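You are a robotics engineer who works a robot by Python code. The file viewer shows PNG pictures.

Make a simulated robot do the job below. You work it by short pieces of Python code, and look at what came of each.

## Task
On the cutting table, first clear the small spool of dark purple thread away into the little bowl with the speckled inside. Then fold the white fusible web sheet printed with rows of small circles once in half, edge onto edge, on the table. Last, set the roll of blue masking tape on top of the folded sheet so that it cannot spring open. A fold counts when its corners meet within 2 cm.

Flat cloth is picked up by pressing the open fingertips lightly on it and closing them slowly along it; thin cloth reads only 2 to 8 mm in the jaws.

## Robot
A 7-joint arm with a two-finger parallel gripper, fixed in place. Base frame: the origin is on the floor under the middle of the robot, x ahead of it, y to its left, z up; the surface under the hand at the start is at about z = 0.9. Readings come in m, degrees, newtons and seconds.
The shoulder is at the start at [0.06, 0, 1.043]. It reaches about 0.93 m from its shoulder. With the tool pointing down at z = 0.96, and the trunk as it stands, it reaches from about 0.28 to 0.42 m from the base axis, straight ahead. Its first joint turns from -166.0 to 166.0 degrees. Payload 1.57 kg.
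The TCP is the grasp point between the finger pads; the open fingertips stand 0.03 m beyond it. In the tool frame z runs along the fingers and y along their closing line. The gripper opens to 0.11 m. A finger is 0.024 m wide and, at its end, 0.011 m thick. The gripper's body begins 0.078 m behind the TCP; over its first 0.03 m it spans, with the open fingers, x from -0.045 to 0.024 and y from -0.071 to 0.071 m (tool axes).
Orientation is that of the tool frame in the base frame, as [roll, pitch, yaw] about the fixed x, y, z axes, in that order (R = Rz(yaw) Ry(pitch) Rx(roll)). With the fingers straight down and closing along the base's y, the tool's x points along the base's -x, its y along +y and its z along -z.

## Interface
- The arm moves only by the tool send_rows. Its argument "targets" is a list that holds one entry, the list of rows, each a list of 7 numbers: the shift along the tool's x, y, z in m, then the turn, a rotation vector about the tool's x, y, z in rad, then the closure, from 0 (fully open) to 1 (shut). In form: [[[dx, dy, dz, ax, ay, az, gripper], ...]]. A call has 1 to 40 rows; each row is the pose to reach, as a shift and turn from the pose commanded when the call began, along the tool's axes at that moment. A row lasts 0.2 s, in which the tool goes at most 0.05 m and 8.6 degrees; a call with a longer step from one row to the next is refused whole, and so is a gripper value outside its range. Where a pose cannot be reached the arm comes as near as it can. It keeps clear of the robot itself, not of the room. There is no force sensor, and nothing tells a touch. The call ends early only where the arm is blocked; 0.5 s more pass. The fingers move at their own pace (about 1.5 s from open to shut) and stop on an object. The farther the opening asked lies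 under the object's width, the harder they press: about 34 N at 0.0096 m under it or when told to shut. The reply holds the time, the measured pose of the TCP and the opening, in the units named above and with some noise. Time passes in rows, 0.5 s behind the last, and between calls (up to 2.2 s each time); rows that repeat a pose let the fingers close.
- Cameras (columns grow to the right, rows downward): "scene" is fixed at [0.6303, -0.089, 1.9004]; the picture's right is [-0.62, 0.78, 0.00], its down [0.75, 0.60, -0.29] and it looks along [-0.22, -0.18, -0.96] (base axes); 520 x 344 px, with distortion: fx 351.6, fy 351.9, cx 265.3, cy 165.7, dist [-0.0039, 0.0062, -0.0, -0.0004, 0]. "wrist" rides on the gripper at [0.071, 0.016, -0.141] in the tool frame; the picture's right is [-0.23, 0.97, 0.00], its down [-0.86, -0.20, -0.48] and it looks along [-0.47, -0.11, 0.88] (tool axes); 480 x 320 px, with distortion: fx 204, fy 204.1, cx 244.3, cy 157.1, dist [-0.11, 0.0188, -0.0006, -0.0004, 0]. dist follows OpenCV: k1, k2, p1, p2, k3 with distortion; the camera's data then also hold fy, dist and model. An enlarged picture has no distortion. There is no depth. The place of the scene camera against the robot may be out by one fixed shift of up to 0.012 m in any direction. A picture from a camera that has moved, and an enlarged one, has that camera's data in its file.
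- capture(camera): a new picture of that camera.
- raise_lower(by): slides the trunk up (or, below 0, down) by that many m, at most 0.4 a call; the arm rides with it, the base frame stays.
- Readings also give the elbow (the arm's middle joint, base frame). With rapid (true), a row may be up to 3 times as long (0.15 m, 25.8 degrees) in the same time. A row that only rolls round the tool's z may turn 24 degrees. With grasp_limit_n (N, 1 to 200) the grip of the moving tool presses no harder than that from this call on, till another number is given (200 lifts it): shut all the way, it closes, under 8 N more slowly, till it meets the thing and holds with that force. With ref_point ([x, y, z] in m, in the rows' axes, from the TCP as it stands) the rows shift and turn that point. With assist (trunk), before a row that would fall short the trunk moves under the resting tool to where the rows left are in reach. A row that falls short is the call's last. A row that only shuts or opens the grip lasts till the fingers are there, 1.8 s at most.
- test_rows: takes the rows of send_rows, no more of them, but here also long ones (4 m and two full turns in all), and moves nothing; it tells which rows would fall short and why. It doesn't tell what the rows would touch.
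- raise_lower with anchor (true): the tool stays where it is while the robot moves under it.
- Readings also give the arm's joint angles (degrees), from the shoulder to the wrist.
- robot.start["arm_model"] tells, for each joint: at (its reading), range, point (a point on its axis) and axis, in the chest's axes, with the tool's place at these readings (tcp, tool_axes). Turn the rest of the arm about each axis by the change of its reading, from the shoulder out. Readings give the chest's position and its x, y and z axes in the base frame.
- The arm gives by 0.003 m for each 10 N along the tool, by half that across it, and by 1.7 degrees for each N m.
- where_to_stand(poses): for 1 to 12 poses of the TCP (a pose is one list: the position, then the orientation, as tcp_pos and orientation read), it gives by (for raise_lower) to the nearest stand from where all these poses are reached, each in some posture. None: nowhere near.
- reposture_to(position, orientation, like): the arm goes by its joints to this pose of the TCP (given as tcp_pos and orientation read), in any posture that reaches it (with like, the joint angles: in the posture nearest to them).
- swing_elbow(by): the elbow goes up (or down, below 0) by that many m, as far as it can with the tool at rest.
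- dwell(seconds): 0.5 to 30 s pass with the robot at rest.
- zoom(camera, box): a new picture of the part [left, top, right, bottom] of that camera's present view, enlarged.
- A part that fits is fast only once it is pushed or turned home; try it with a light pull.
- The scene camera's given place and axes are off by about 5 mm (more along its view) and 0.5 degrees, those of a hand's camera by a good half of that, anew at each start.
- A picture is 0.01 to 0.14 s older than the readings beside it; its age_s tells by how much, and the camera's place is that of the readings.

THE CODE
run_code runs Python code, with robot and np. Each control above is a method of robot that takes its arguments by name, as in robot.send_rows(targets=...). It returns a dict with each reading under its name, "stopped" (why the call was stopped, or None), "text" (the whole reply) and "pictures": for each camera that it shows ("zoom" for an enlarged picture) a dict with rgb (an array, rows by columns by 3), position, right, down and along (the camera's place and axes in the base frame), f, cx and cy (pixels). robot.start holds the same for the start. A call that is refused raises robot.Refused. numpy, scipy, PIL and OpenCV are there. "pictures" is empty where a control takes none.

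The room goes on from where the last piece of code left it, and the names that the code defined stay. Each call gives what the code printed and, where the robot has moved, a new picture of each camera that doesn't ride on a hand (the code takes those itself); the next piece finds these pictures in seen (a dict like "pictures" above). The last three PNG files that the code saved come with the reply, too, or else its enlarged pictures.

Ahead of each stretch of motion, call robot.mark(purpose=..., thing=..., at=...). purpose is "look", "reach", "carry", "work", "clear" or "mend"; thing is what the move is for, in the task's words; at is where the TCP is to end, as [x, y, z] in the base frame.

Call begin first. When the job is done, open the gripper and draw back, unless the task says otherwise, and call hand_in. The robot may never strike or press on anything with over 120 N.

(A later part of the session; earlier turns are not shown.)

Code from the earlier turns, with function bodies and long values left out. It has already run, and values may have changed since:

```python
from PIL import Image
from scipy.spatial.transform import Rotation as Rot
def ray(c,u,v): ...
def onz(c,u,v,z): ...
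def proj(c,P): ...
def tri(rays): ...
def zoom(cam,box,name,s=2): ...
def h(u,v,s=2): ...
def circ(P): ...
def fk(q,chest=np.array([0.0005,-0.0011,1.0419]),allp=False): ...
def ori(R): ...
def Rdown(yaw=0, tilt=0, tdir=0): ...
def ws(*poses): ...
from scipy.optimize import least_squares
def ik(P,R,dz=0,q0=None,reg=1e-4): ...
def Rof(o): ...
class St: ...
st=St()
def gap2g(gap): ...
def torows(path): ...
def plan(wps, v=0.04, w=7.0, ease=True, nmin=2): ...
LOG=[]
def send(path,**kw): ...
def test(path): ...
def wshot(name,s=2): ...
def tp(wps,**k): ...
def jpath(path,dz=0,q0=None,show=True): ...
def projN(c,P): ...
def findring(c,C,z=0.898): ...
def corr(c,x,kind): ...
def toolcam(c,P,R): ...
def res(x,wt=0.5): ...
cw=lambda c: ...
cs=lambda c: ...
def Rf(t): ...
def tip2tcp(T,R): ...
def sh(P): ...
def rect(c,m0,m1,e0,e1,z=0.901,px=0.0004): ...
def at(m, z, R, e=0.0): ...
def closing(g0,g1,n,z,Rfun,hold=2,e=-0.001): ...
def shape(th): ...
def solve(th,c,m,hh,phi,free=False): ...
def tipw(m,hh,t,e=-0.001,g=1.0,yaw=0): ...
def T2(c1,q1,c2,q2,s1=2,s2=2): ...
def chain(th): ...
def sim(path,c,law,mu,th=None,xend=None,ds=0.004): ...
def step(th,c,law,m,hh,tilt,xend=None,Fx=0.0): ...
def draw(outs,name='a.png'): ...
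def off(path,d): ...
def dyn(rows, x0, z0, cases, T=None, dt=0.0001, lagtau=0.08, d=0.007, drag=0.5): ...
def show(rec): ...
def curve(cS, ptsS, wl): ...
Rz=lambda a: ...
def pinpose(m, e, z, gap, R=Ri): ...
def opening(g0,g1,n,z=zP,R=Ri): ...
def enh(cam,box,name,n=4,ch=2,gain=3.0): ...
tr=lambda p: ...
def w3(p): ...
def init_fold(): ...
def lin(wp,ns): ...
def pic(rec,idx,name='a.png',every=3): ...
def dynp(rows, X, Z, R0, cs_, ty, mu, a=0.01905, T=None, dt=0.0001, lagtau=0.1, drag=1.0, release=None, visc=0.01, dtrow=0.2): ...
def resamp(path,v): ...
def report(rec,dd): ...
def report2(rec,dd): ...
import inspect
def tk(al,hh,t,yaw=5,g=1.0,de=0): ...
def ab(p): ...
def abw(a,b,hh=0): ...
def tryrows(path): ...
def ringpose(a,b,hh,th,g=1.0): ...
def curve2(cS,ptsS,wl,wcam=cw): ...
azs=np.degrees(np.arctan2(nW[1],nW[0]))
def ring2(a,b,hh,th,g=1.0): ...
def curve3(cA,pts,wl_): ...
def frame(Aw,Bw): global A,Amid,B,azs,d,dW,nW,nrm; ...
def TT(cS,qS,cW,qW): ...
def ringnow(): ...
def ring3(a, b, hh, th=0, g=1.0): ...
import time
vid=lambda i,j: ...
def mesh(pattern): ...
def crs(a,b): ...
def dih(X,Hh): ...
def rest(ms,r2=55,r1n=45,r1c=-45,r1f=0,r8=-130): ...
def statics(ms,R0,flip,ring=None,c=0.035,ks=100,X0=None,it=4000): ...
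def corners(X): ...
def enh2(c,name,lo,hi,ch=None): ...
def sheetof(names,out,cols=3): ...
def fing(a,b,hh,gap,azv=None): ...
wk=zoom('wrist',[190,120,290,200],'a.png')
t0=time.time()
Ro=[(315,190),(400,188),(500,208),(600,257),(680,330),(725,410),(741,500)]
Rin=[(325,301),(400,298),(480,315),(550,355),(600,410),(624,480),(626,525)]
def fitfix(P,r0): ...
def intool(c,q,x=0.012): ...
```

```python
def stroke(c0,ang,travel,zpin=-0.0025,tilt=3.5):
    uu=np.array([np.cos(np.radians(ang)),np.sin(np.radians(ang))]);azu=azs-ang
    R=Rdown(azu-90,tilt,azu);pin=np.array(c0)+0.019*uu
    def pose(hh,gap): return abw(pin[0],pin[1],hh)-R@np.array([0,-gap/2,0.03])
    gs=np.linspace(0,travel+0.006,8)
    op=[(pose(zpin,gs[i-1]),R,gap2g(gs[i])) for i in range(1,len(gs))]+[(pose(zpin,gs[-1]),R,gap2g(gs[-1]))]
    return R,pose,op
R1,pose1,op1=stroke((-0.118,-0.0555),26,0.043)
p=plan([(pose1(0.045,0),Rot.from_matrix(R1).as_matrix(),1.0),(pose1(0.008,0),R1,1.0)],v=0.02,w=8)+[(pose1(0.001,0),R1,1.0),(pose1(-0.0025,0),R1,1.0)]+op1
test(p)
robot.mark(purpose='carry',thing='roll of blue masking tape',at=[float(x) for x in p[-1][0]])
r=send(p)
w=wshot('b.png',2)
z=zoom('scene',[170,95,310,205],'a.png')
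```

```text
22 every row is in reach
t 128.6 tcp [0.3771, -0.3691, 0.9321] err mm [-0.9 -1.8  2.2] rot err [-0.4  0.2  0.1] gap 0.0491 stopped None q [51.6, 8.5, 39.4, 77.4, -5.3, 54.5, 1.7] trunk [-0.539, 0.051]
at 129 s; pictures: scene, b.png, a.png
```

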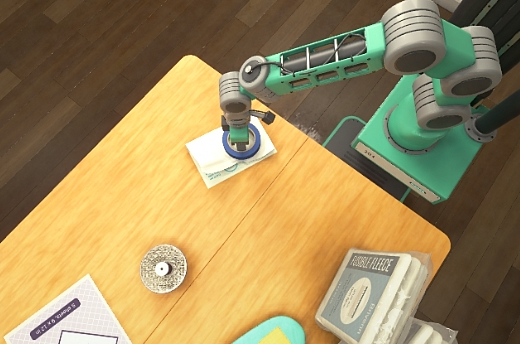

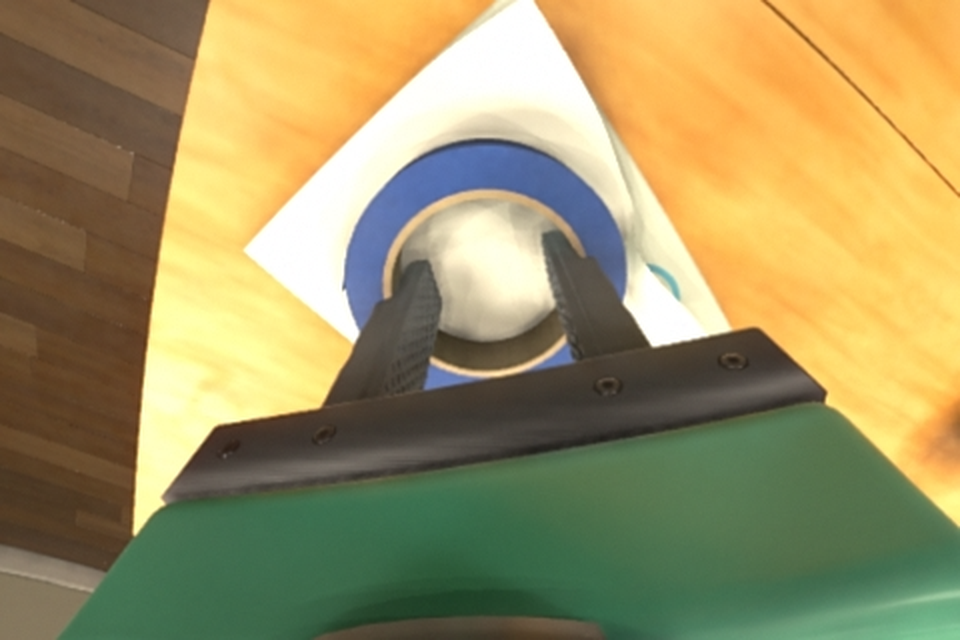

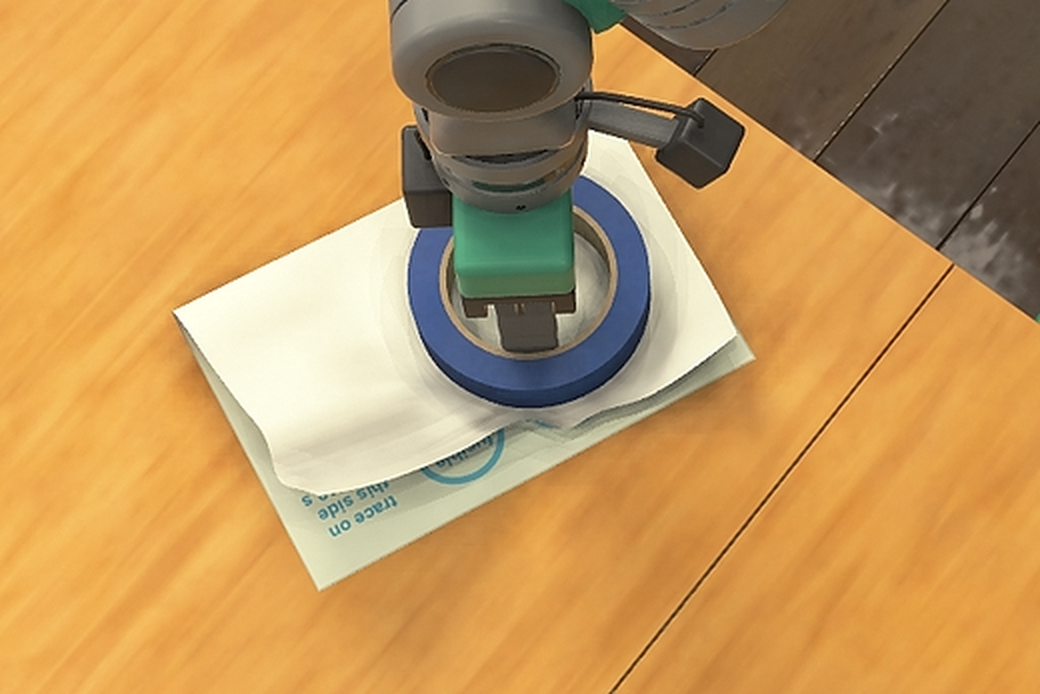

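```python
As,Bs=onz(cs(z),*h(756,359),0.901),onz(cs(z),*h(319,590),0.901)
print(ab(sh(As)),ab(sh(Bs)));frame(As,Bs)
print('C',[ab(sh(onz(cs(z),*h(290,486),zz))) for zz in (0.93,0.945,0.96)])
zk=zoom('scene',[215,148,265,178],'a.png')
wk=zoom('wrist',[285,80,375,180],'b.png')
zs0=zoom('scene',[185,130,245,195],'c.png')
rim=[(408,285),(420,335),(455,372),(520,390),(580,375),(630,330),(648,270),(632,215),(590,180)]
print(fitfix([onz(cs(z),*h(*q),0.928) for q in rim],0.0565))
```

```text
[-0.006  -0.1146  0.    ] [-0.0043  0.1151  0.    ]
A [ 0.1521 -0.0865  0.901 ] B [0.1181 0.1406 0.901 ] len 0.2297128386202109 azs 67.32899621456146
C [array([-0.0411,  0.104 ,  0.029 ]), array([-0.0362,  0.1037,  0.044 ]), array([-0.0312,  0.1033,  0.059 ])]
(array([-0.0804, -0.0367]), 0.00082)
at 129 s; pictures: a.png, b.png, c.png
```

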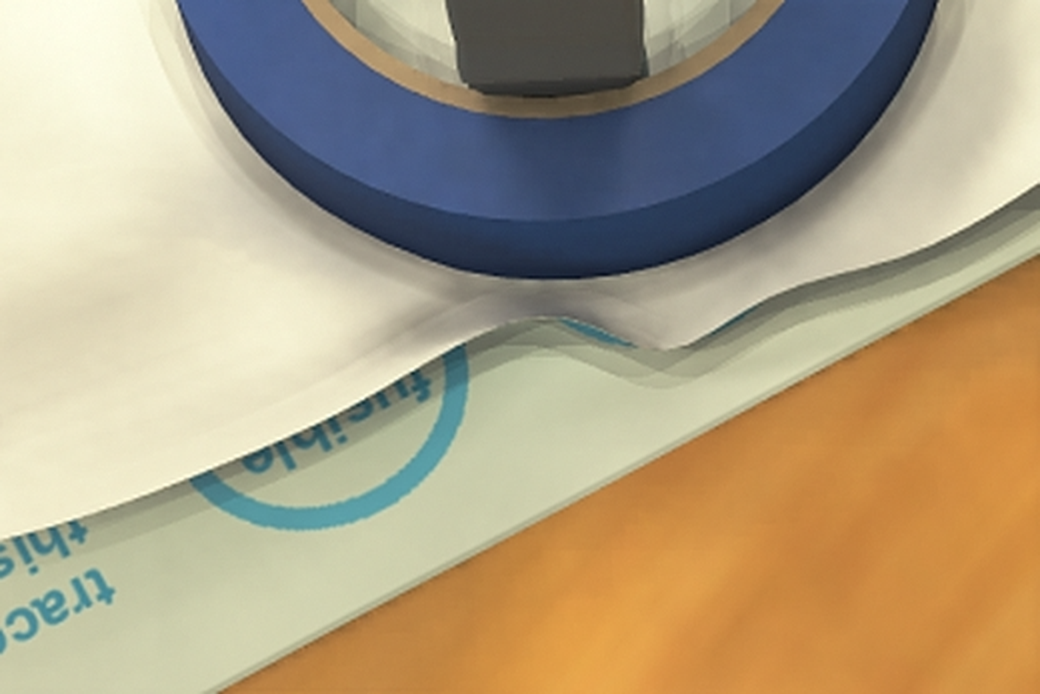

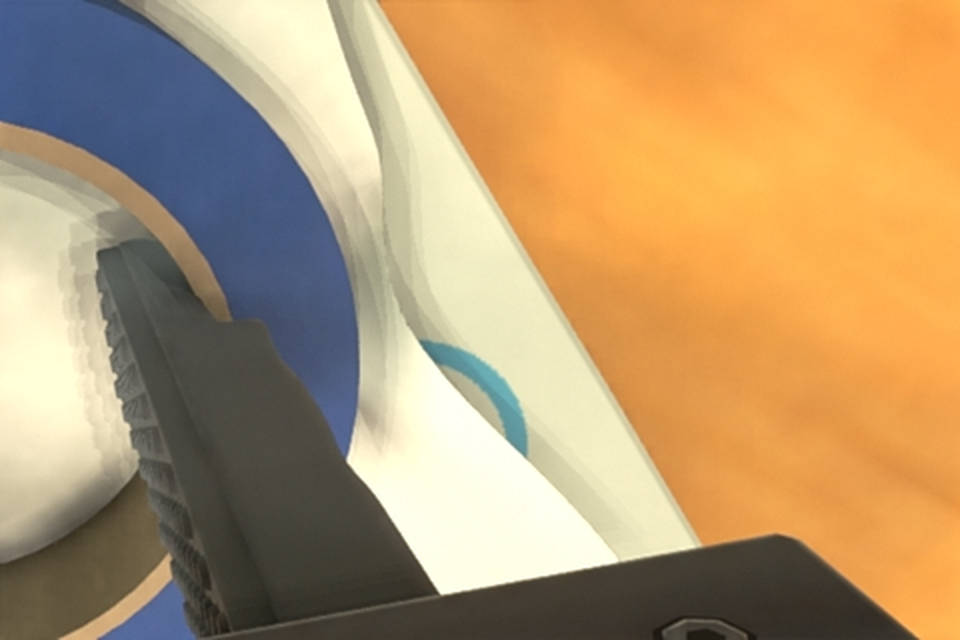

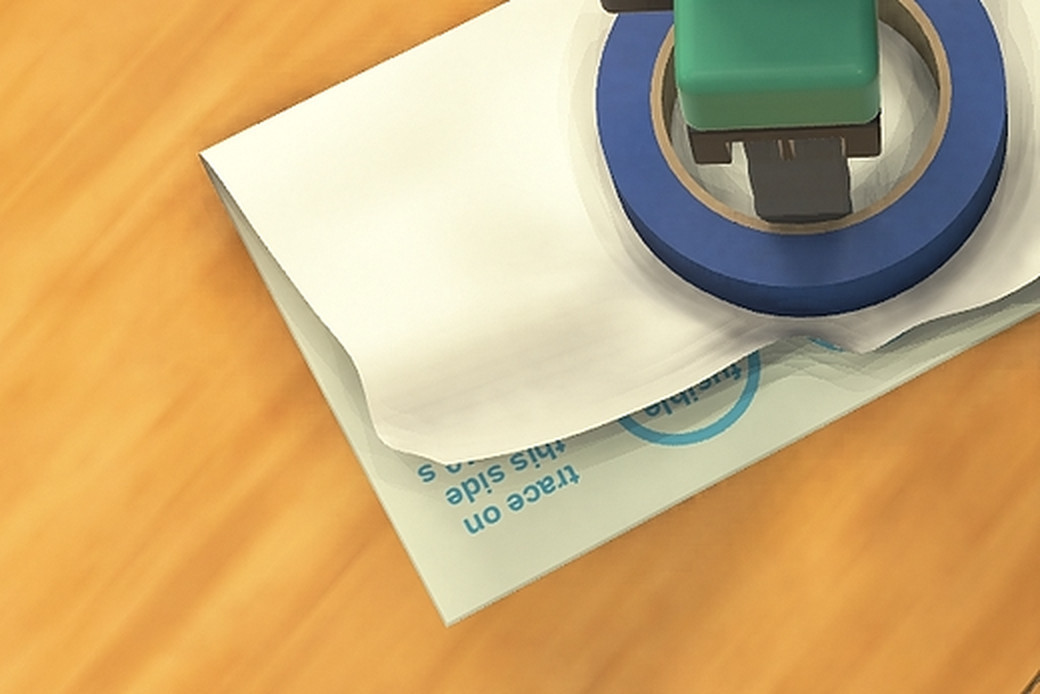

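```python
R2,pose2,op2=stroke((-0.0804,-0.0367),26.5,0.043)
P0=st.P.copy();up=np.array([0,0,1.]);Pn=pose2(0.009,0)
p=[(P0+0.006*up,R2,gap2g(0.045)),(P0+0.011*up,R2,gap2g(0.03)),(P0+0.011*up,R2,gap2g(0.015)),(0.6*(P0+0.011*up)+0.4*Pn,R2,1.0),(0.2*(P0+0.011*up)+0.8*Pn,R2,1.0),(pose2(0.005,0),R2,1.0),(pose2(-0.001,0),R2,1.0),(pose2(-0.0025,0),R2,1.0)]+op2
test(p)
robot.mark(purpose='carry',thing='roll of blue masking tape',at=[float(x) for x in p[-1][0]])
r=send(p)
w=wshot('b.png',2)
z=zoom('scene',[170,95,310,205],'a.png')
```

```text
16 every row is in reach
t 133.6 tcp [0.4084, -0.3457, 0.9322] err mm [-0.3 -0.3  2.3] rot err [-0.5  0.2  0.1] gap 0.0483 stopped None q [47.0, 9.2, 39.0, 76.9, -5.0, 54.4, 6.2] trunk [-0.534, 0.056]
at 134 s; pictures: scene, b.png, a.png
```

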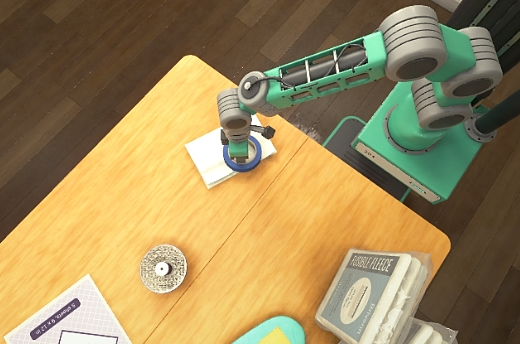

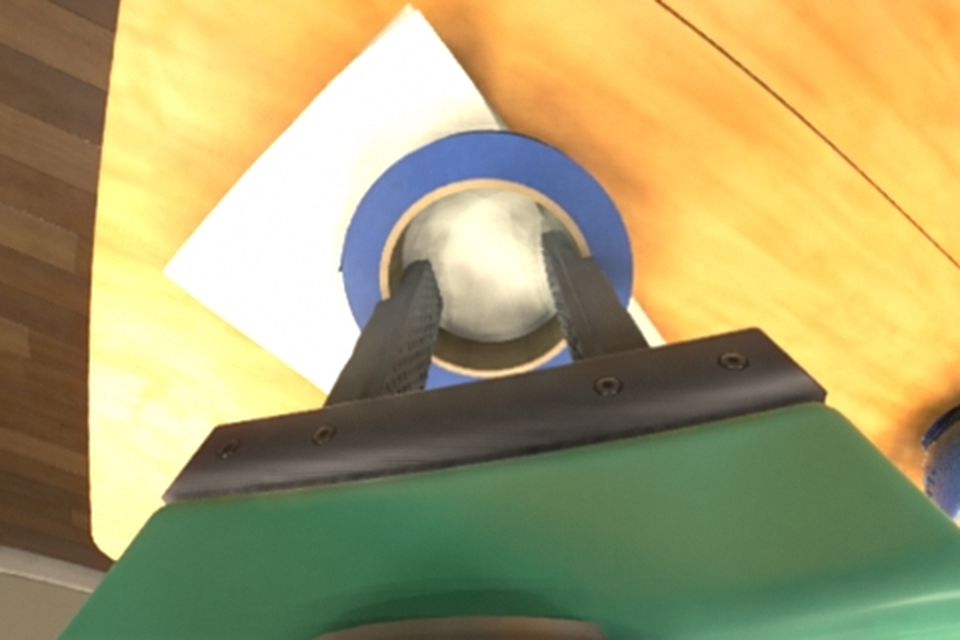

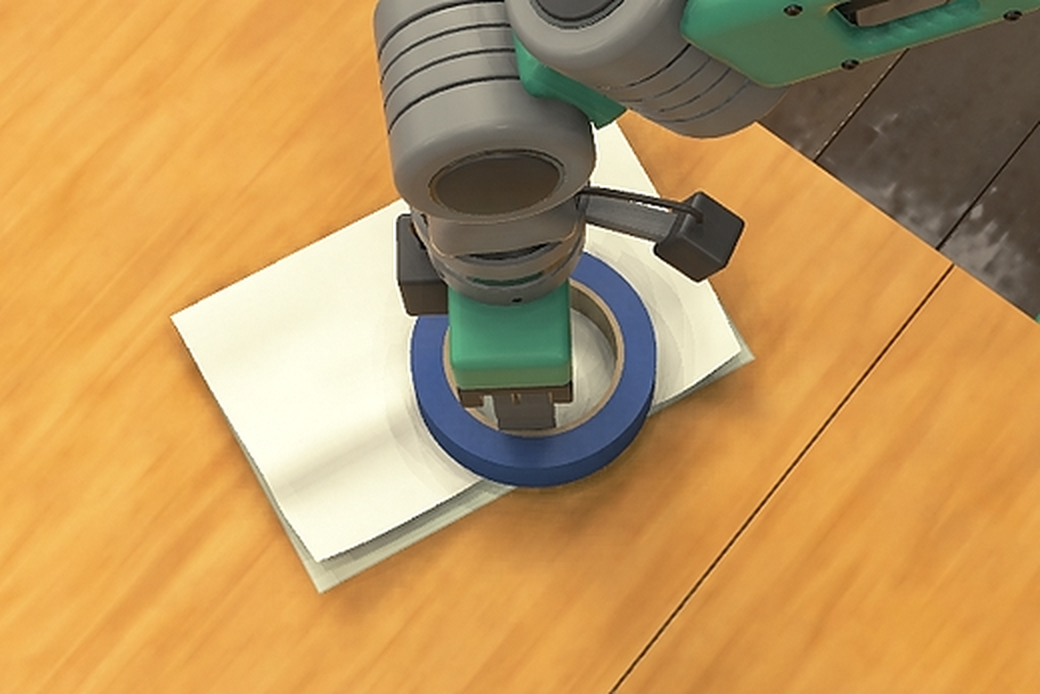

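```python
zD=zoom('scene',[255,135,290,165],'a.png')
wD=zoom('wrist',[170,0,260,70],'b.png')
zC=zoom('scene',[190,160,230,195],'c.png')
```

```text
at 134 s; pictures: a.png, b.png, c.png
```

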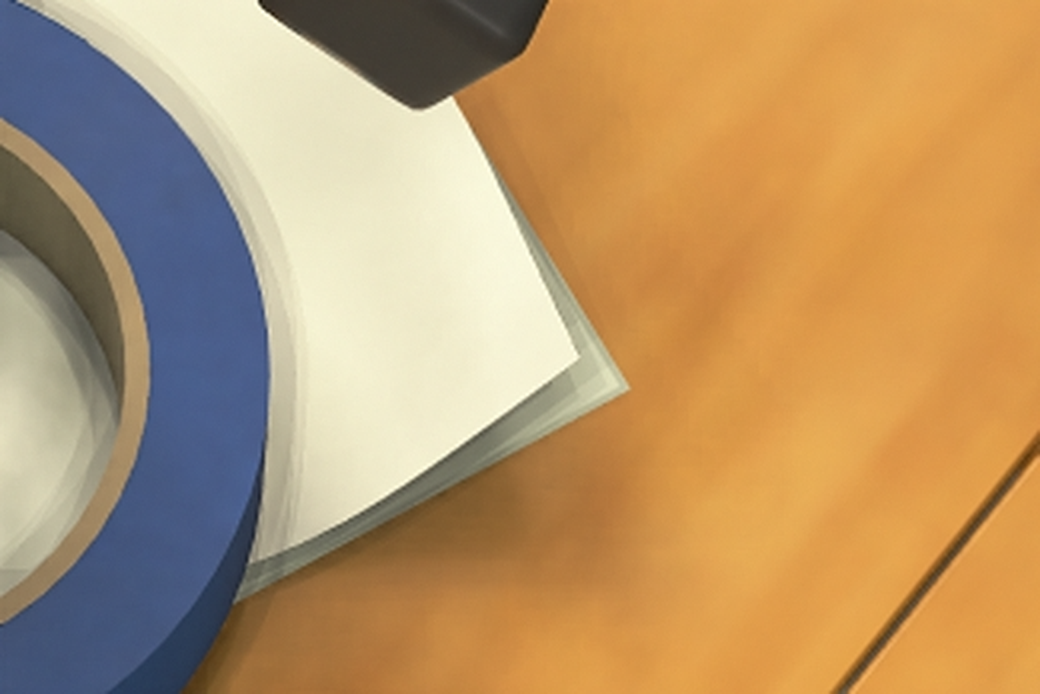

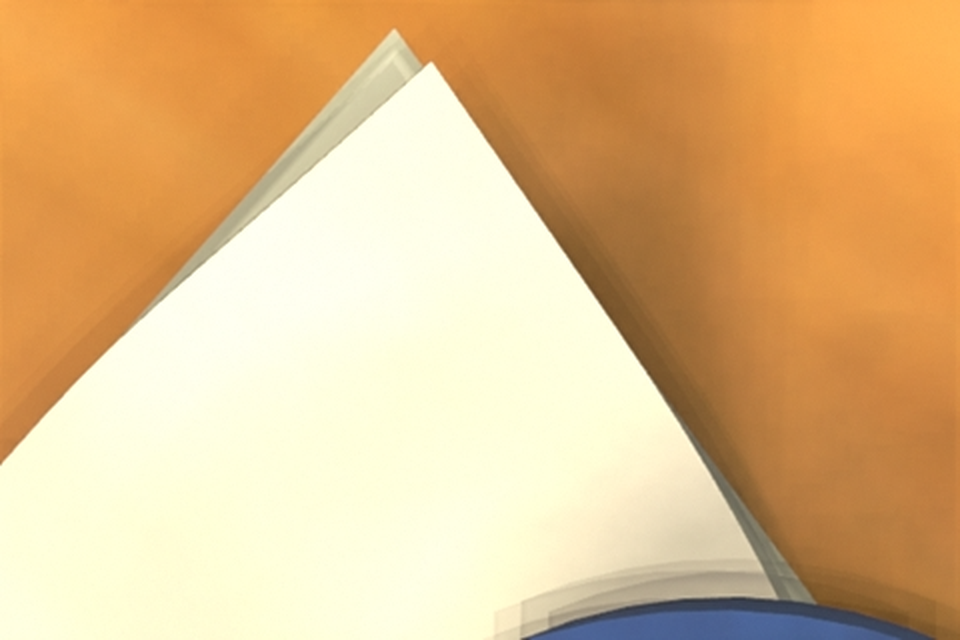

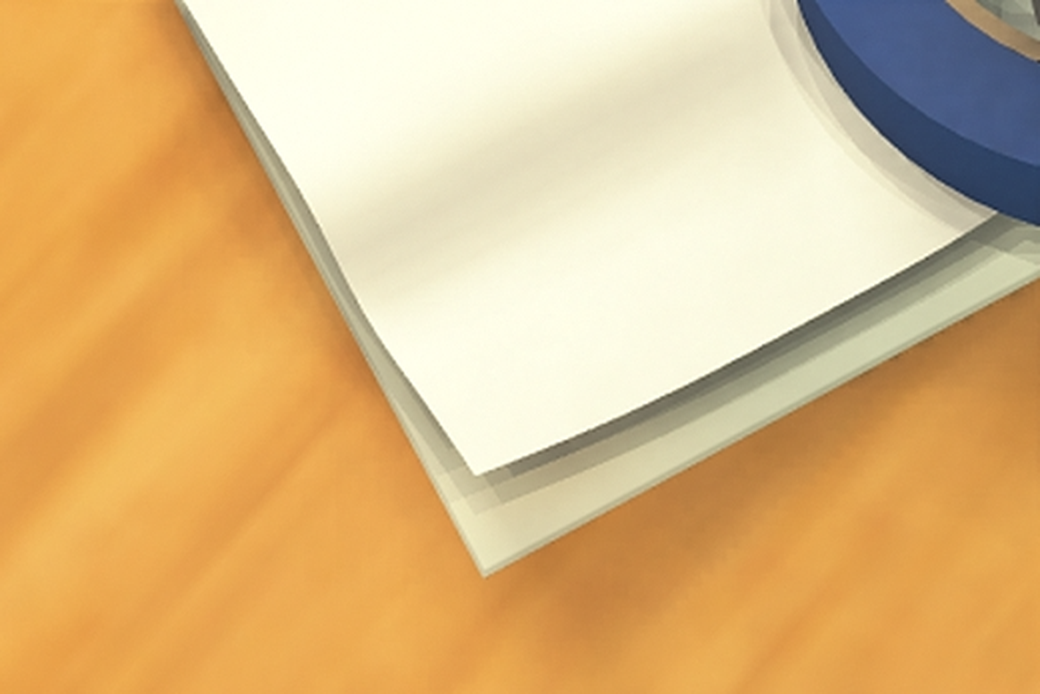

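```python
frame(onz(cs(zD),*h(630,389),0.901),onz(cs(zC),*h(486,577),0.901))
PA,e=TT(zD,(630,389),wD,(394,29));PD,e2=TT(zD,(579,356),wD,(432,61))
print('A',ab(sh(PA)),e,'D',ab(sh(PD)),e2,'D-A',np.round(ab(sh(PD))-ab(sh(PA)),4),np.linalg.norm(PD-PA))
print('C',[ab(sh(onz(cs(zC),*h(477,475),zz))) for zz in (0.905,0.91,0.915,0.92,0.925)])
print('edge',[ab(sh(onz(cs(zC),*h(*q),0.906))) for q in [(600,430),(750,355),(880,283),(995,215)]],[ab(sh(onz(cs(zD),*h(*q),0.906))) for q in [(255,562),(340,522),(450,450)]])
rim=[(412,370),(425,415),(460,452),(520,467),(580,453),(630,412),(654,350),(640,295),(595,257)]
print(fitfix([onz(cs(z),*h(*q),0.928) for q in rim],0.0565))
```

```text
A [ 0.1518 -0.0864  0.901 ] B [0.1199 0.1412 0.901 ] len 0.22977840296540256 azs 67.85974257462267
A [ 0.0007 -0.1148  0.0026] 0.0004 D [ 0.0006 -0.1063  0.0271] 0.0002 D-A [-0.0001  0.0085  0.0245] 0.02599148083731037
C [array([-0.0131,  0.109 ,  0.004 ]), array([-0.0116,  0.1089,  0.009 ]), array([-0.0102,  0.1088,  0.014 ]), array([-0.0087,  0.1087,  0.019 ]), array([-0.0073,  0.1085,  0.024 ])]
edge [array([-0.01  ,  0.0903,  0.005 ]), array([-0.0092,  0.0661,  0.005 ]), array([-0.0095,  0.0445,  0.005 ]), array([-0.0103,  0.0249,  0.005 ])] [array([-0.002 , -0.0607,  0.005 ]), array([-0.0014, -0.0728,  0.005 ]), array([-0.0028, -0.0898,  0.005 ])]
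(array([-0.0475, -0.0214]), 0.00122)
at 134 s; pictures: none, as the robot has not moved
```

```python
rimw=[(343,265),(360,200),(410,155),(480,134),(560,152),(612,200),(633,265)]
rinw=[(390,275),(405,225),(445,195),(485,188),(540,205),(572,235)]
print(fitfix([onz(cw(w),*h(*q),0.928) for q in rimw],0.0565),fitfix([onz(cw(w),*h(*q),0.928) for q in rinw],0.038))
def stroke2(pin,ang,gmax,zpin=-0.0025,tilt=3.5,n=6):
    # tool +y points back toward the pinning finger
    azu=azs-ang;R=Rdown(azu+180-90,tilt,azu)
    def pose(hh,gap): return abw(pin[0],pin[1],hh)-R@np.array([0,gap/2,0.03])
    gs=np.linspace(0,gmax,n)
    return R,pose,[(pose(zpin,gs[i-1]),R,gap2g(gs[i])) for i in range(1,n)]+[(pose(zpin,gs[-1]),R,gap2g(gs[-1]))]
R3,pose3,op3=stroke2((-0.060,0.050),-79,0.028)
print(R3[:,1],R3[:,0])
P0=st.P.copy();R0_=st.R.copy()
p=[(P0+0.004*up,R0_,gap2g(0.04)),(P0+0.012*up,R0_,gap2g(0.034)),(P0+0.028*up,R0_,gap2g(0.028))]
sv=(st.P,st.R,st.g);st.P,st.R,st.g=p[-1]
p+=plan([(P0+0.05*up,Rdown(-62,2,azs-26),gap2g(0.02)),(pose3(0.05,0),R3,1.0)],v=0.025,w=8)
st.P,st.R,st.g=sv
test(p)
robot.mark(purpose='reach',thing='roll of blue masking tape',at=[float(x) for x in pose3(0,0)])
r=send(p)
w=wshot('b.png',2)
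z=zoom('scene',[170,95,310,205],'a.png')
```

```text
(array([-0.0427, -0.0219]), 0.00048) (array([-0.0432, -0.023 ]), 0.00049)
[ 0.8358 -0.5457 -0.061 ] [ 0.5467  0.8373 -0.    ]
15 every row is in reach
t 137.2 tcp [0.4675, -0.3877, 0.982] err mm [-0.3 -0.3  1.1] rot err [-0. -0.  0.] gap 0.0 stopped None q [43.0, 27.0, 27.5, 57.4, 2.1, 71.6, 78.3] trunk [-0.534, 0.056]
at 137 s; pictures: scene, b.png, a.png
```

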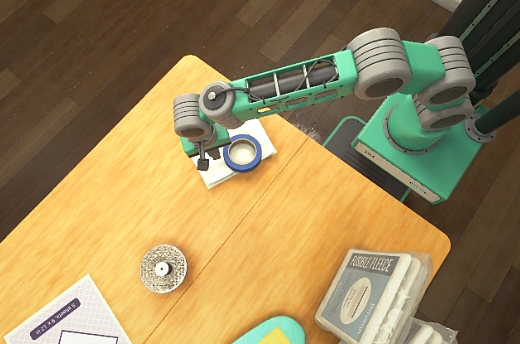

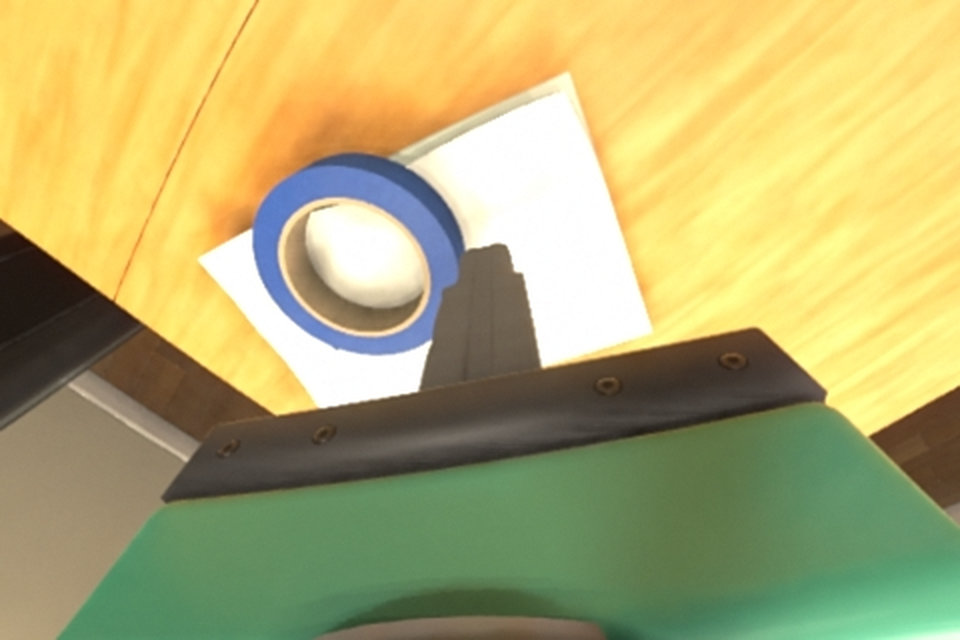

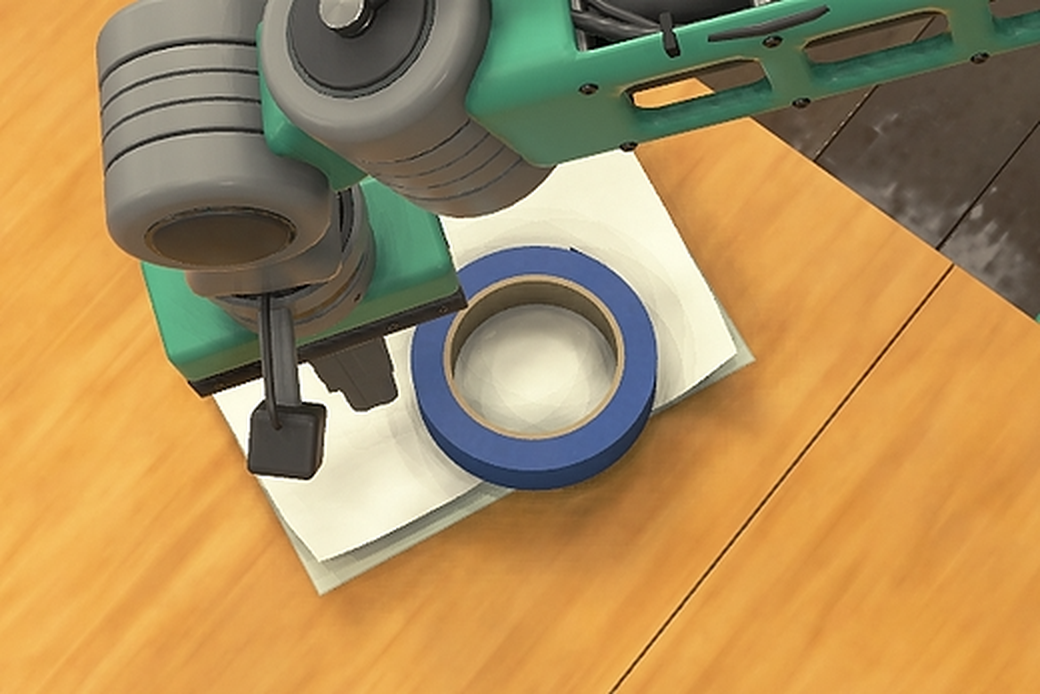

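```python
zC=zoom('scene',[190,160,230,195],'a.png')
wC=zoom('wrist',[240,20,320,80],'b.png')
wR=zoom('wrist',[85,65,245,185],'c.png')
```

```text
at 137 s; pictures: a.png, b.png, c.png
```

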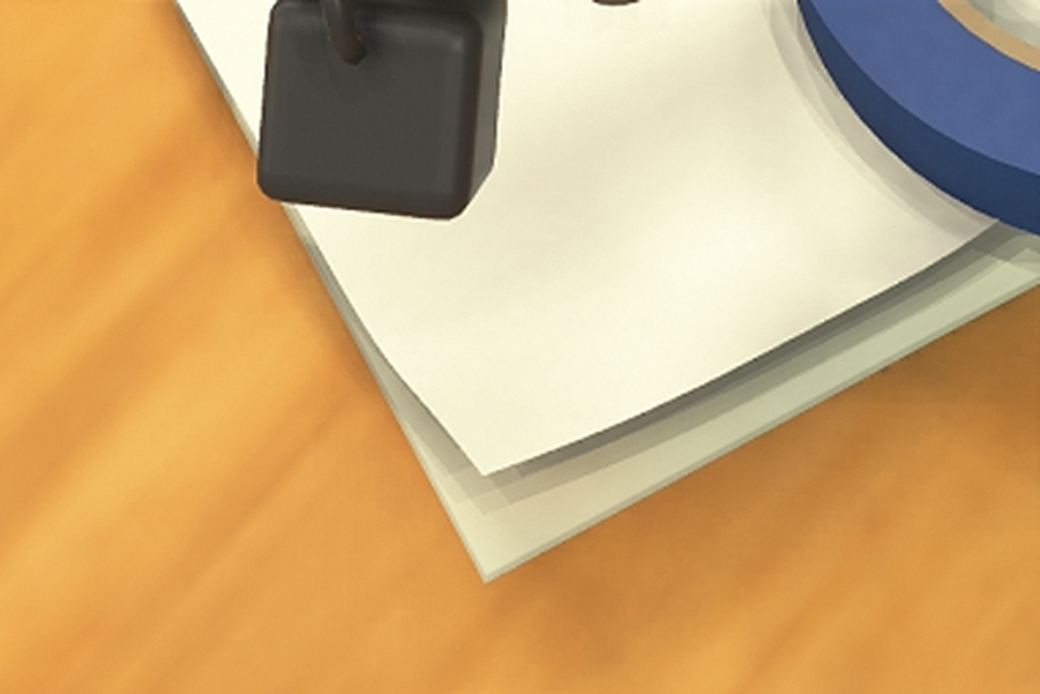

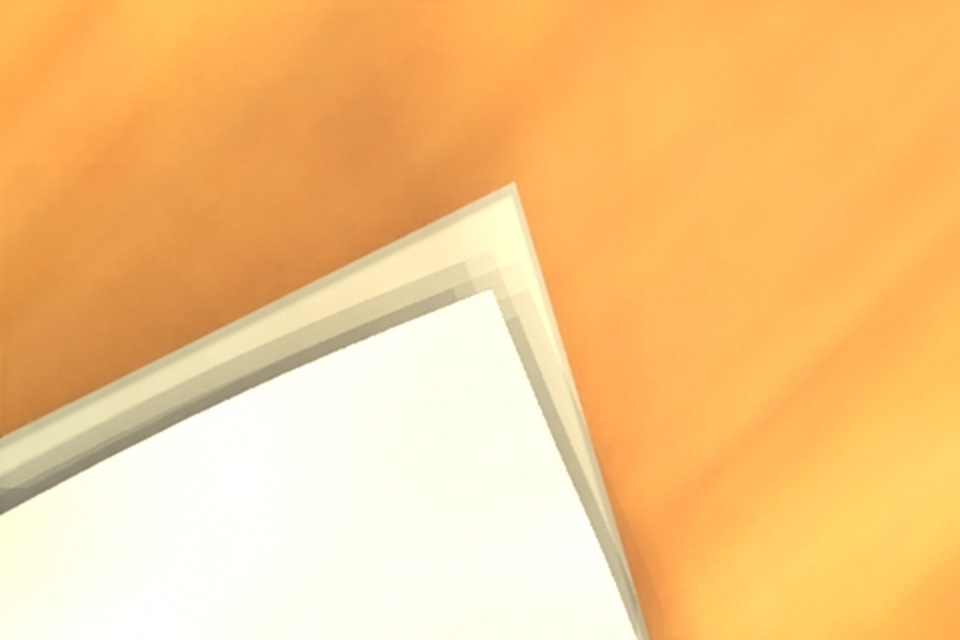

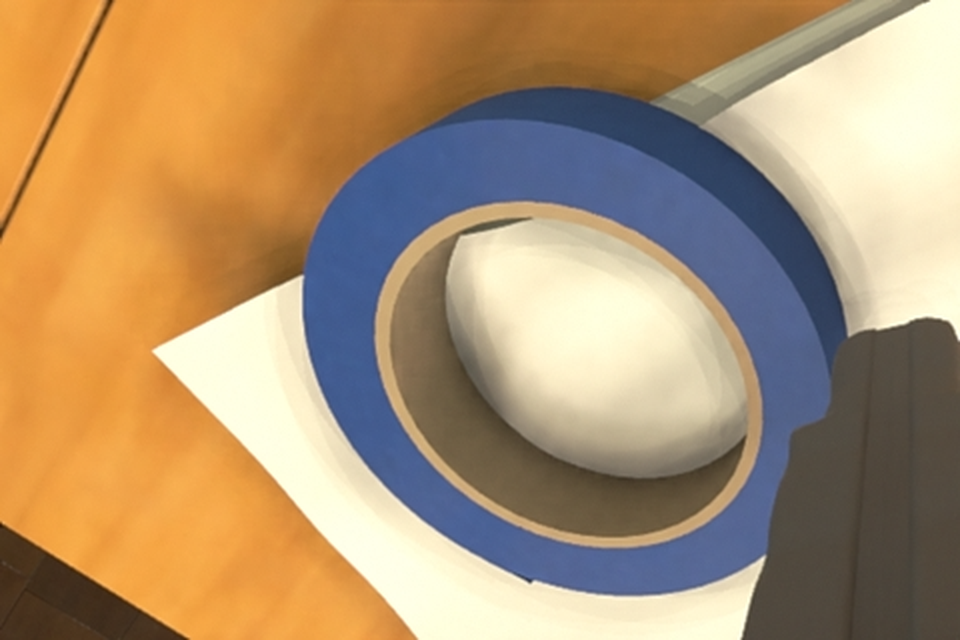

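```python
PB,e=TT(zC,(486,583),wC,(514,181));PC,e2=TT(zC,(483,475),wC,(494,289))
print('B',ab(sh(PB)),e,'C',ab(sh(PC)),e2,'C-B',np.round(ab(sh(PC))-ab(sh(PB)),4),np.linalg.norm(PC-PB))
PD,e2=TT(z,(736,352),wR,(152,350));print('D',ab(sh(PD)),e2,'A',ab(sh(onz(cs(z),*h(755,361),0.901))))
rimw=[(303,285),(325,210),(400,143),(490,120),(600,135),(700,190),(780,270),(828,370),(700,590),(620,595),(480,555),(380,470),(320,370)]
rims=[(411,370),(425,418),(460,454),(520,470),(580,456),(630,415),(656,350),(642,297),(600,260),(540,246),(480,260)]
print(fitfix([onz(cw(wR),*h(*q),0.928) for q in rimw],0.0565),fitfix([onz(cs(z),*h(*q),0.928) for q in rims],0.0565))
print('edge in hole',[[ab(sh(onz(cw(wR),*h(*q),zz))) for zz in (0.904,0.912)] for q in [(458,237),(500,227),(535,218),(702,126),(800,70)]])
print('fold',[ab(sh(onz(cw(w),*h(652,331),zz))) for zz in (0.903,0.908)])
```

```text
B [0.0022 0.1142 0.0039] 0.001 C [-0.0044  0.1069  0.0317] 0.0008 C-B [-0.0066 -0.0073  0.0278] 0.029467090225962517
D [ 0.0025 -0.1022  0.0305] 0.0011 A [ 0.001  -0.1142  0.    ]
(array([-0.04  , -0.0237]), 0.00156) (array([-0.0446, -0.0211]), 0.00167)
edge in hole [[array([-0.0041, -0.0411,  0.003 ]), array([-0.0038, -0.0363,  0.011 ])], [array([-0.006 , -0.0308,  0.003 ]), array([-0.0057, -0.0263,  0.011 ])], [array([-0.0075, -0.0222,  0.003 ]), array([-0.0072, -0.0181,  0.011 ])], [array([-0.0057,  0.0219,  0.003 ]), array([-0.0054,  0.0244,  0.011 ])], [array([-0.0044,  0.0459,  0.003 ]), array([-0.0041,  0.0475,  0.011 ])]]
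fold [array([-0.1508,  0.1138,  0.002 ]), array([-0.1472,  0.1133,  0.007 ])]
at 137 s; pictures: none, as the robot has not moved
```

```python
src=inspect.getsource(statics).replace("def statics(ms,R0,flip,ring=None,c=0.035,ks=100,X0=None,it=4000):","def statics(ms,R0,flip,ring=None,c=0.035,ks=100,X0=None,it=4000,ro=0.057):").replace("rr[up]<0.060","rr[up]<ro").replace("rr[up]>0.034","rr[up]>0.037")
exec(src)
t0=time.time()
for pat in (0,1,2):
    ms=mesh(pat)
    for c_b,r2,ks in ((0.03,75,30),(0.04,65,30),(0.04,65,3),(0.055,60,10)):
        R0=rest(ms,r2=r2,r1n=0,r1c=0,r1f=0)
        o=[]
        for fl,ring in ((False,(-0.118,-0.0555)),(False,(-0.042,-0.022)),(True,(-0.05,0.0))):
            X,s=statics(ms,R0,fl,ring,c=c_b,ks=ks,it=1500);o.append(corners(X))
        print(pat,c_b,r2,ks,' | '.join(o))
print(time.time()-t0)
```

```text
0 0.03 75 30 D [-0.019 -0.     0.035] 0.039  C [-0.013 -0.     0.031] 0.033 | D [-0.002 -0.     0.01 ] 0.011  C [-0.001 -0.001  0.006] 0.006 | D [-0.001 -0.001 -0.002] 0.002  C [ 0.    -0.001 -0.002] 0.002
0 0.04 65 30 D [-0.018 -0.001  0.034] 0.039  C [-0.016 -0.001  0.033] 0.037 | D [-0.003 -0.001  0.012] 0.013  C [-0.001 -0.001  0.01 ] 0.010 | D [-0.001 -0.002 -0.003] 0.004  C [ 0.    -0.001 -0.004] 0.004
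0 0.04 65 3 D [-0.019 -0.001  0.034] 0.039  C [-0.016 -0.001  0.033] 0.037 | D [-0.004 -0.001  0.014] 0.014  C [-0.001 -0.002  0.01 ] 0.011 | D [-0.002 -0.002 -0.003] 0.004  C [ 0.    -0.002 -0.004] 0.004
0 0.055 60 10 D [-0.018 -0.001  0.034] 0.038  C [-0.015 -0.002  0.033] 0.036 | D [-0.004 -0.002  0.014] 0.015  C [-0.001 -0.003  0.012] 0.012 | D [-0.003 -0.003 -0.006] 0.008  C [-0.    -0.002 -0.006] 0.006
1 0.03 75 30 D [-0.013  0.001  0.031] 0.033  C [-0.019  0.     0.035] 0.039 | D [-0.     0.001  0.002] 0.002  C [-0.004  0.     0.016] 0.017 | D [ 0.     0.001 -0.002] 0.002  C [-0.001  0.001 -0.002] 0.002
1 0.04 65 30 D [-0.016  0.001  0.033] 0.037  C [-0.019  0.001  0.034] 0.039 | D [0.    0.002 0.005] 0.005  C [-0.005  0.001  0.019] 0.020 | D [ 0.     0.001 -0.004] 0.004  C [-0.001  0.002 -0.003] 0.004
1 0.04 65 3 D [-0.016  0.001  0.033] 0.037  C [-0.019  0.001  0.034] 0.039 | D [0.    0.002 0.005] 0.005  C [-0.007  0.001  0.021] 0.022 | D [ 0.     0.002 -0.004] 0.004  C [-0.002  0.002 -0.003] 0.004
1 0.055 60 10 D [-0.016  0.002  0.033] 0.037  C [-0.018  0.002  0.033] 0.038 | D [0.001 0.003 0.006] 0.007  C [-0.007  0.002  0.02 ] 0.022 | D [-0.     0.002 -0.006] 0.006  C [-0.003  0.003 -0.006] 0.008
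2 0.03 75 30 D [-0.016  0.     0.032] 0.036  C [-0.016  0.     0.032] 0.036 | D [-0.001  0.     0.007] 0.007  C [-0.002 -0.     0.013] 0.013 | D [-0.    -0.    -0.002] 0.002  C [-0.     0.    -0.002] 0.002
2 0.04 65 30 D [-0.017  0.     0.034] 0.038  C [-0.017  0.     0.034] 0.038 | D [-0.001  0.001  0.009] 0.009  C [-0.003 -0.     0.016] 0.016 | D [-0.    -0.    -0.003] 0.003  C [-0.     0.    -0.003] 0.003
2 0.04 65 3 D [-0.017  0.     0.033] 0.038  C [-0.017  0.     0.033] 0.038 | D [-0.001  0.001  0.01 ] 0.010  C [-0.004 -0.     0.017] 0.018 | D [-0.001 -0.    -0.004] 0.004  C [-0.001  0.    -0.004] 0.004
2 0.055 60 10 D [-0.017  0.     0.034] 0.038  C [-0.016  0.     0.033] 0.037 | D [-0.001  0.001  0.011] 0.011  C [-0.004  0.     0.017] 0.018 | D [-0.002 -0.    -0.007] 0.007  C [-0.002  0.    -0.007] 0.007
30.460028409957886
at 137 s; pictures: none, as the robot has not moved
```

```python
zD2=zoom('scene',[245,115,290,165],'a.png')
zC2=zoom('scene',[185,150,235,195],'b.png')
print('near side')
curve2(z,[(732,345),(724,322),(714,297),(700,270),(680,235),(660,197)],[(wR,[(152,350),(200,396),(240,440),(290,497),(340,555),(380,595),(415,640)]),(w,[(292,365),(305,385),(318,408)])])
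print('near edge')
curve2(z,[(720,364),(700,380),(680,393),(660,402)],[(wR,[(152,350),(200,325),(250,300),(302,276)]),(wD,[(432,61),(560,240),(660,392),(730,505),(778,598)])])
print('far side')
curve2(zC,[(450,440),(410,397),(375,352),(340,290),(310,238)],[(wC,[(494,289),(520,360),(550,430),(590,520),(620,590),(637,640)]),(w,[(600,165),(620,230),(640,295),(652,331)])])
print('far edge')
curve2(zC,[(560,447),(650,410),(750,360),(850,305),(940,255),(990,222)],[(wC,[(494,289),(400,325),(300,367),(200,413),(100,464),(0,515)]),(wR,[(930,0),(800,70),(702,126)])])
```

```text
near side
(732, 345) [-0.0033 -0.1033  0.0277] 0.0
(724, 322) [-0.0164 -0.1067  0.0228] 0.0001
(714, 297) [-0.0304 -0.1095  0.0194] 0.0001
(700, 270) [-0.046  -0.1109  0.0174] 0.0001
(680, 235) [-0.0666 -0.1119  0.0152] 0.0
(660, 197) [-0.0889 -0.1136  0.0133] 0.0
near edge
(720, 364) [ 0.0035 -0.0929  0.0332] 0.0
(700, 380) [ 0.0035 -0.0825  0.0254] 0.0
(680, 393) [ 0.0033 -0.0721  0.0213] 0.0
(660, 402) [-0.0017 -0.0644  0.006 ] 0.0001
far side
(450, 440) [-0.0206  0.1101  0.0012] 0.0
(410, 397) [-0.0332  0.1127 -0.0118] 0.0
(375, 352) [-0.0445  0.1143 -0.0198] 0.0
(340, 290) [-0.0533  0.1145 -0.012 ] 0.0002
(310, 238) [-0.0638  0.1148 -0.0153] 0.0002
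far edge
(560, 447) [-0.0034  0.0963  0.0297] 0.0
(650, 410) [-0.0029  0.0827  0.0262] 0.0
(750, 360) [-0.0031  0.0668  0.0239] 0.0
(850, 305) [-0.0038  0.0506  0.0217] 0.0002
(940, 255) [-0.0046  0.0356  0.0199] 0.0
(990, 222) [-0.0052  0.0271  0.0202] 0.0002
at 137 s; pictures: a.png, b.png
```

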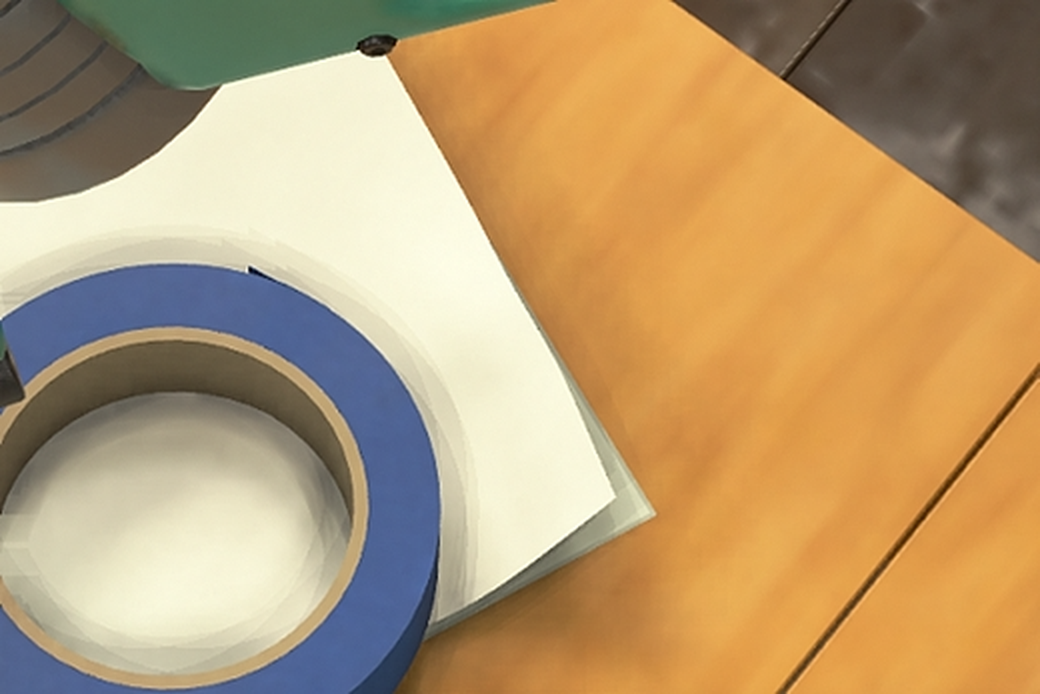

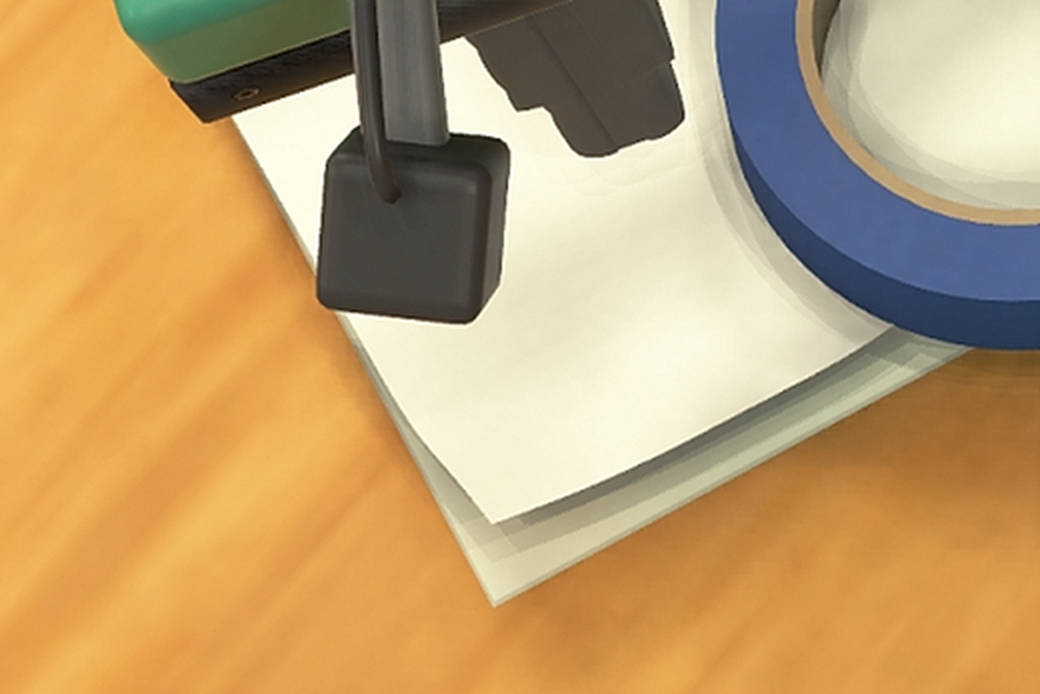

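```python
def rel(cS,qb,qt,cW,wb,wt_,zb=0.902):
    out=[]
    for c_,b_,t_ in ((cs(cS),qb,qt),(cw(cW),wb,wt_)):
        Pb=ab(sh(onz(c_,*h(*b_),zb)));P0=ab(sh(onz(c_,*h(*t_),zb)));P1=ab(sh(onz(c_,*h(*t_),zb+0.1)))
        out.append(((P0-Pb)[:2],(P1-P0)[:2]/0.1))
    (d0,s0),(d1,s1)=out
    hh=-((d0-d1)@(s0-s1))/((s0-s1)@(s0-s1));xy=(d0+s0*hh+d1+s1*hh)/2
    print('apparent',d0,d1,'slopes',np.round(s0,3),np.round(s1,3),'by m, by e',np.round(-(d0-d1)/(s0-s1),4))
    v=np.r_[xy,hh];return np.round(v,4),round(float(np.linalg.norm(v)),4)
print(rel(zC,(486,583),(483,475),wC,(514,181),(494,289)))
print(rel(zD,(630,389),(579,356),wD,(394,29),(432,61)))
for c_,box,n in ((wC,(200,60,300,180),'a.png'),(zC,(200,190,290,310),'b.png')):
    Image.fromarray(c_['rgb']).crop(box).resize(((box[2]-box[0])*7,(box[3]-box[1])*7),Image.BICUBIC).save(n)
```

```text
apparent [-0.0146 -0.007 ] [-0.0078 -0.0046] slopes [ 0.291 -0.023] [ 0.037 -0.091] by m, by e [0.0268 0.0353]
(array([-0.0067, -0.0074,  0.0273]), 0.0291)
apparent [-0.0071  0.0035] [0.0009 0.0035] slopes [0.285 0.198] [-0.039  0.21 ] by m, by e [0.0247 0.    ]
(array([-0.0001,  0.0085,  0.0247]), 0.0261)
at 137 s; pictures: a.png, b.png
```

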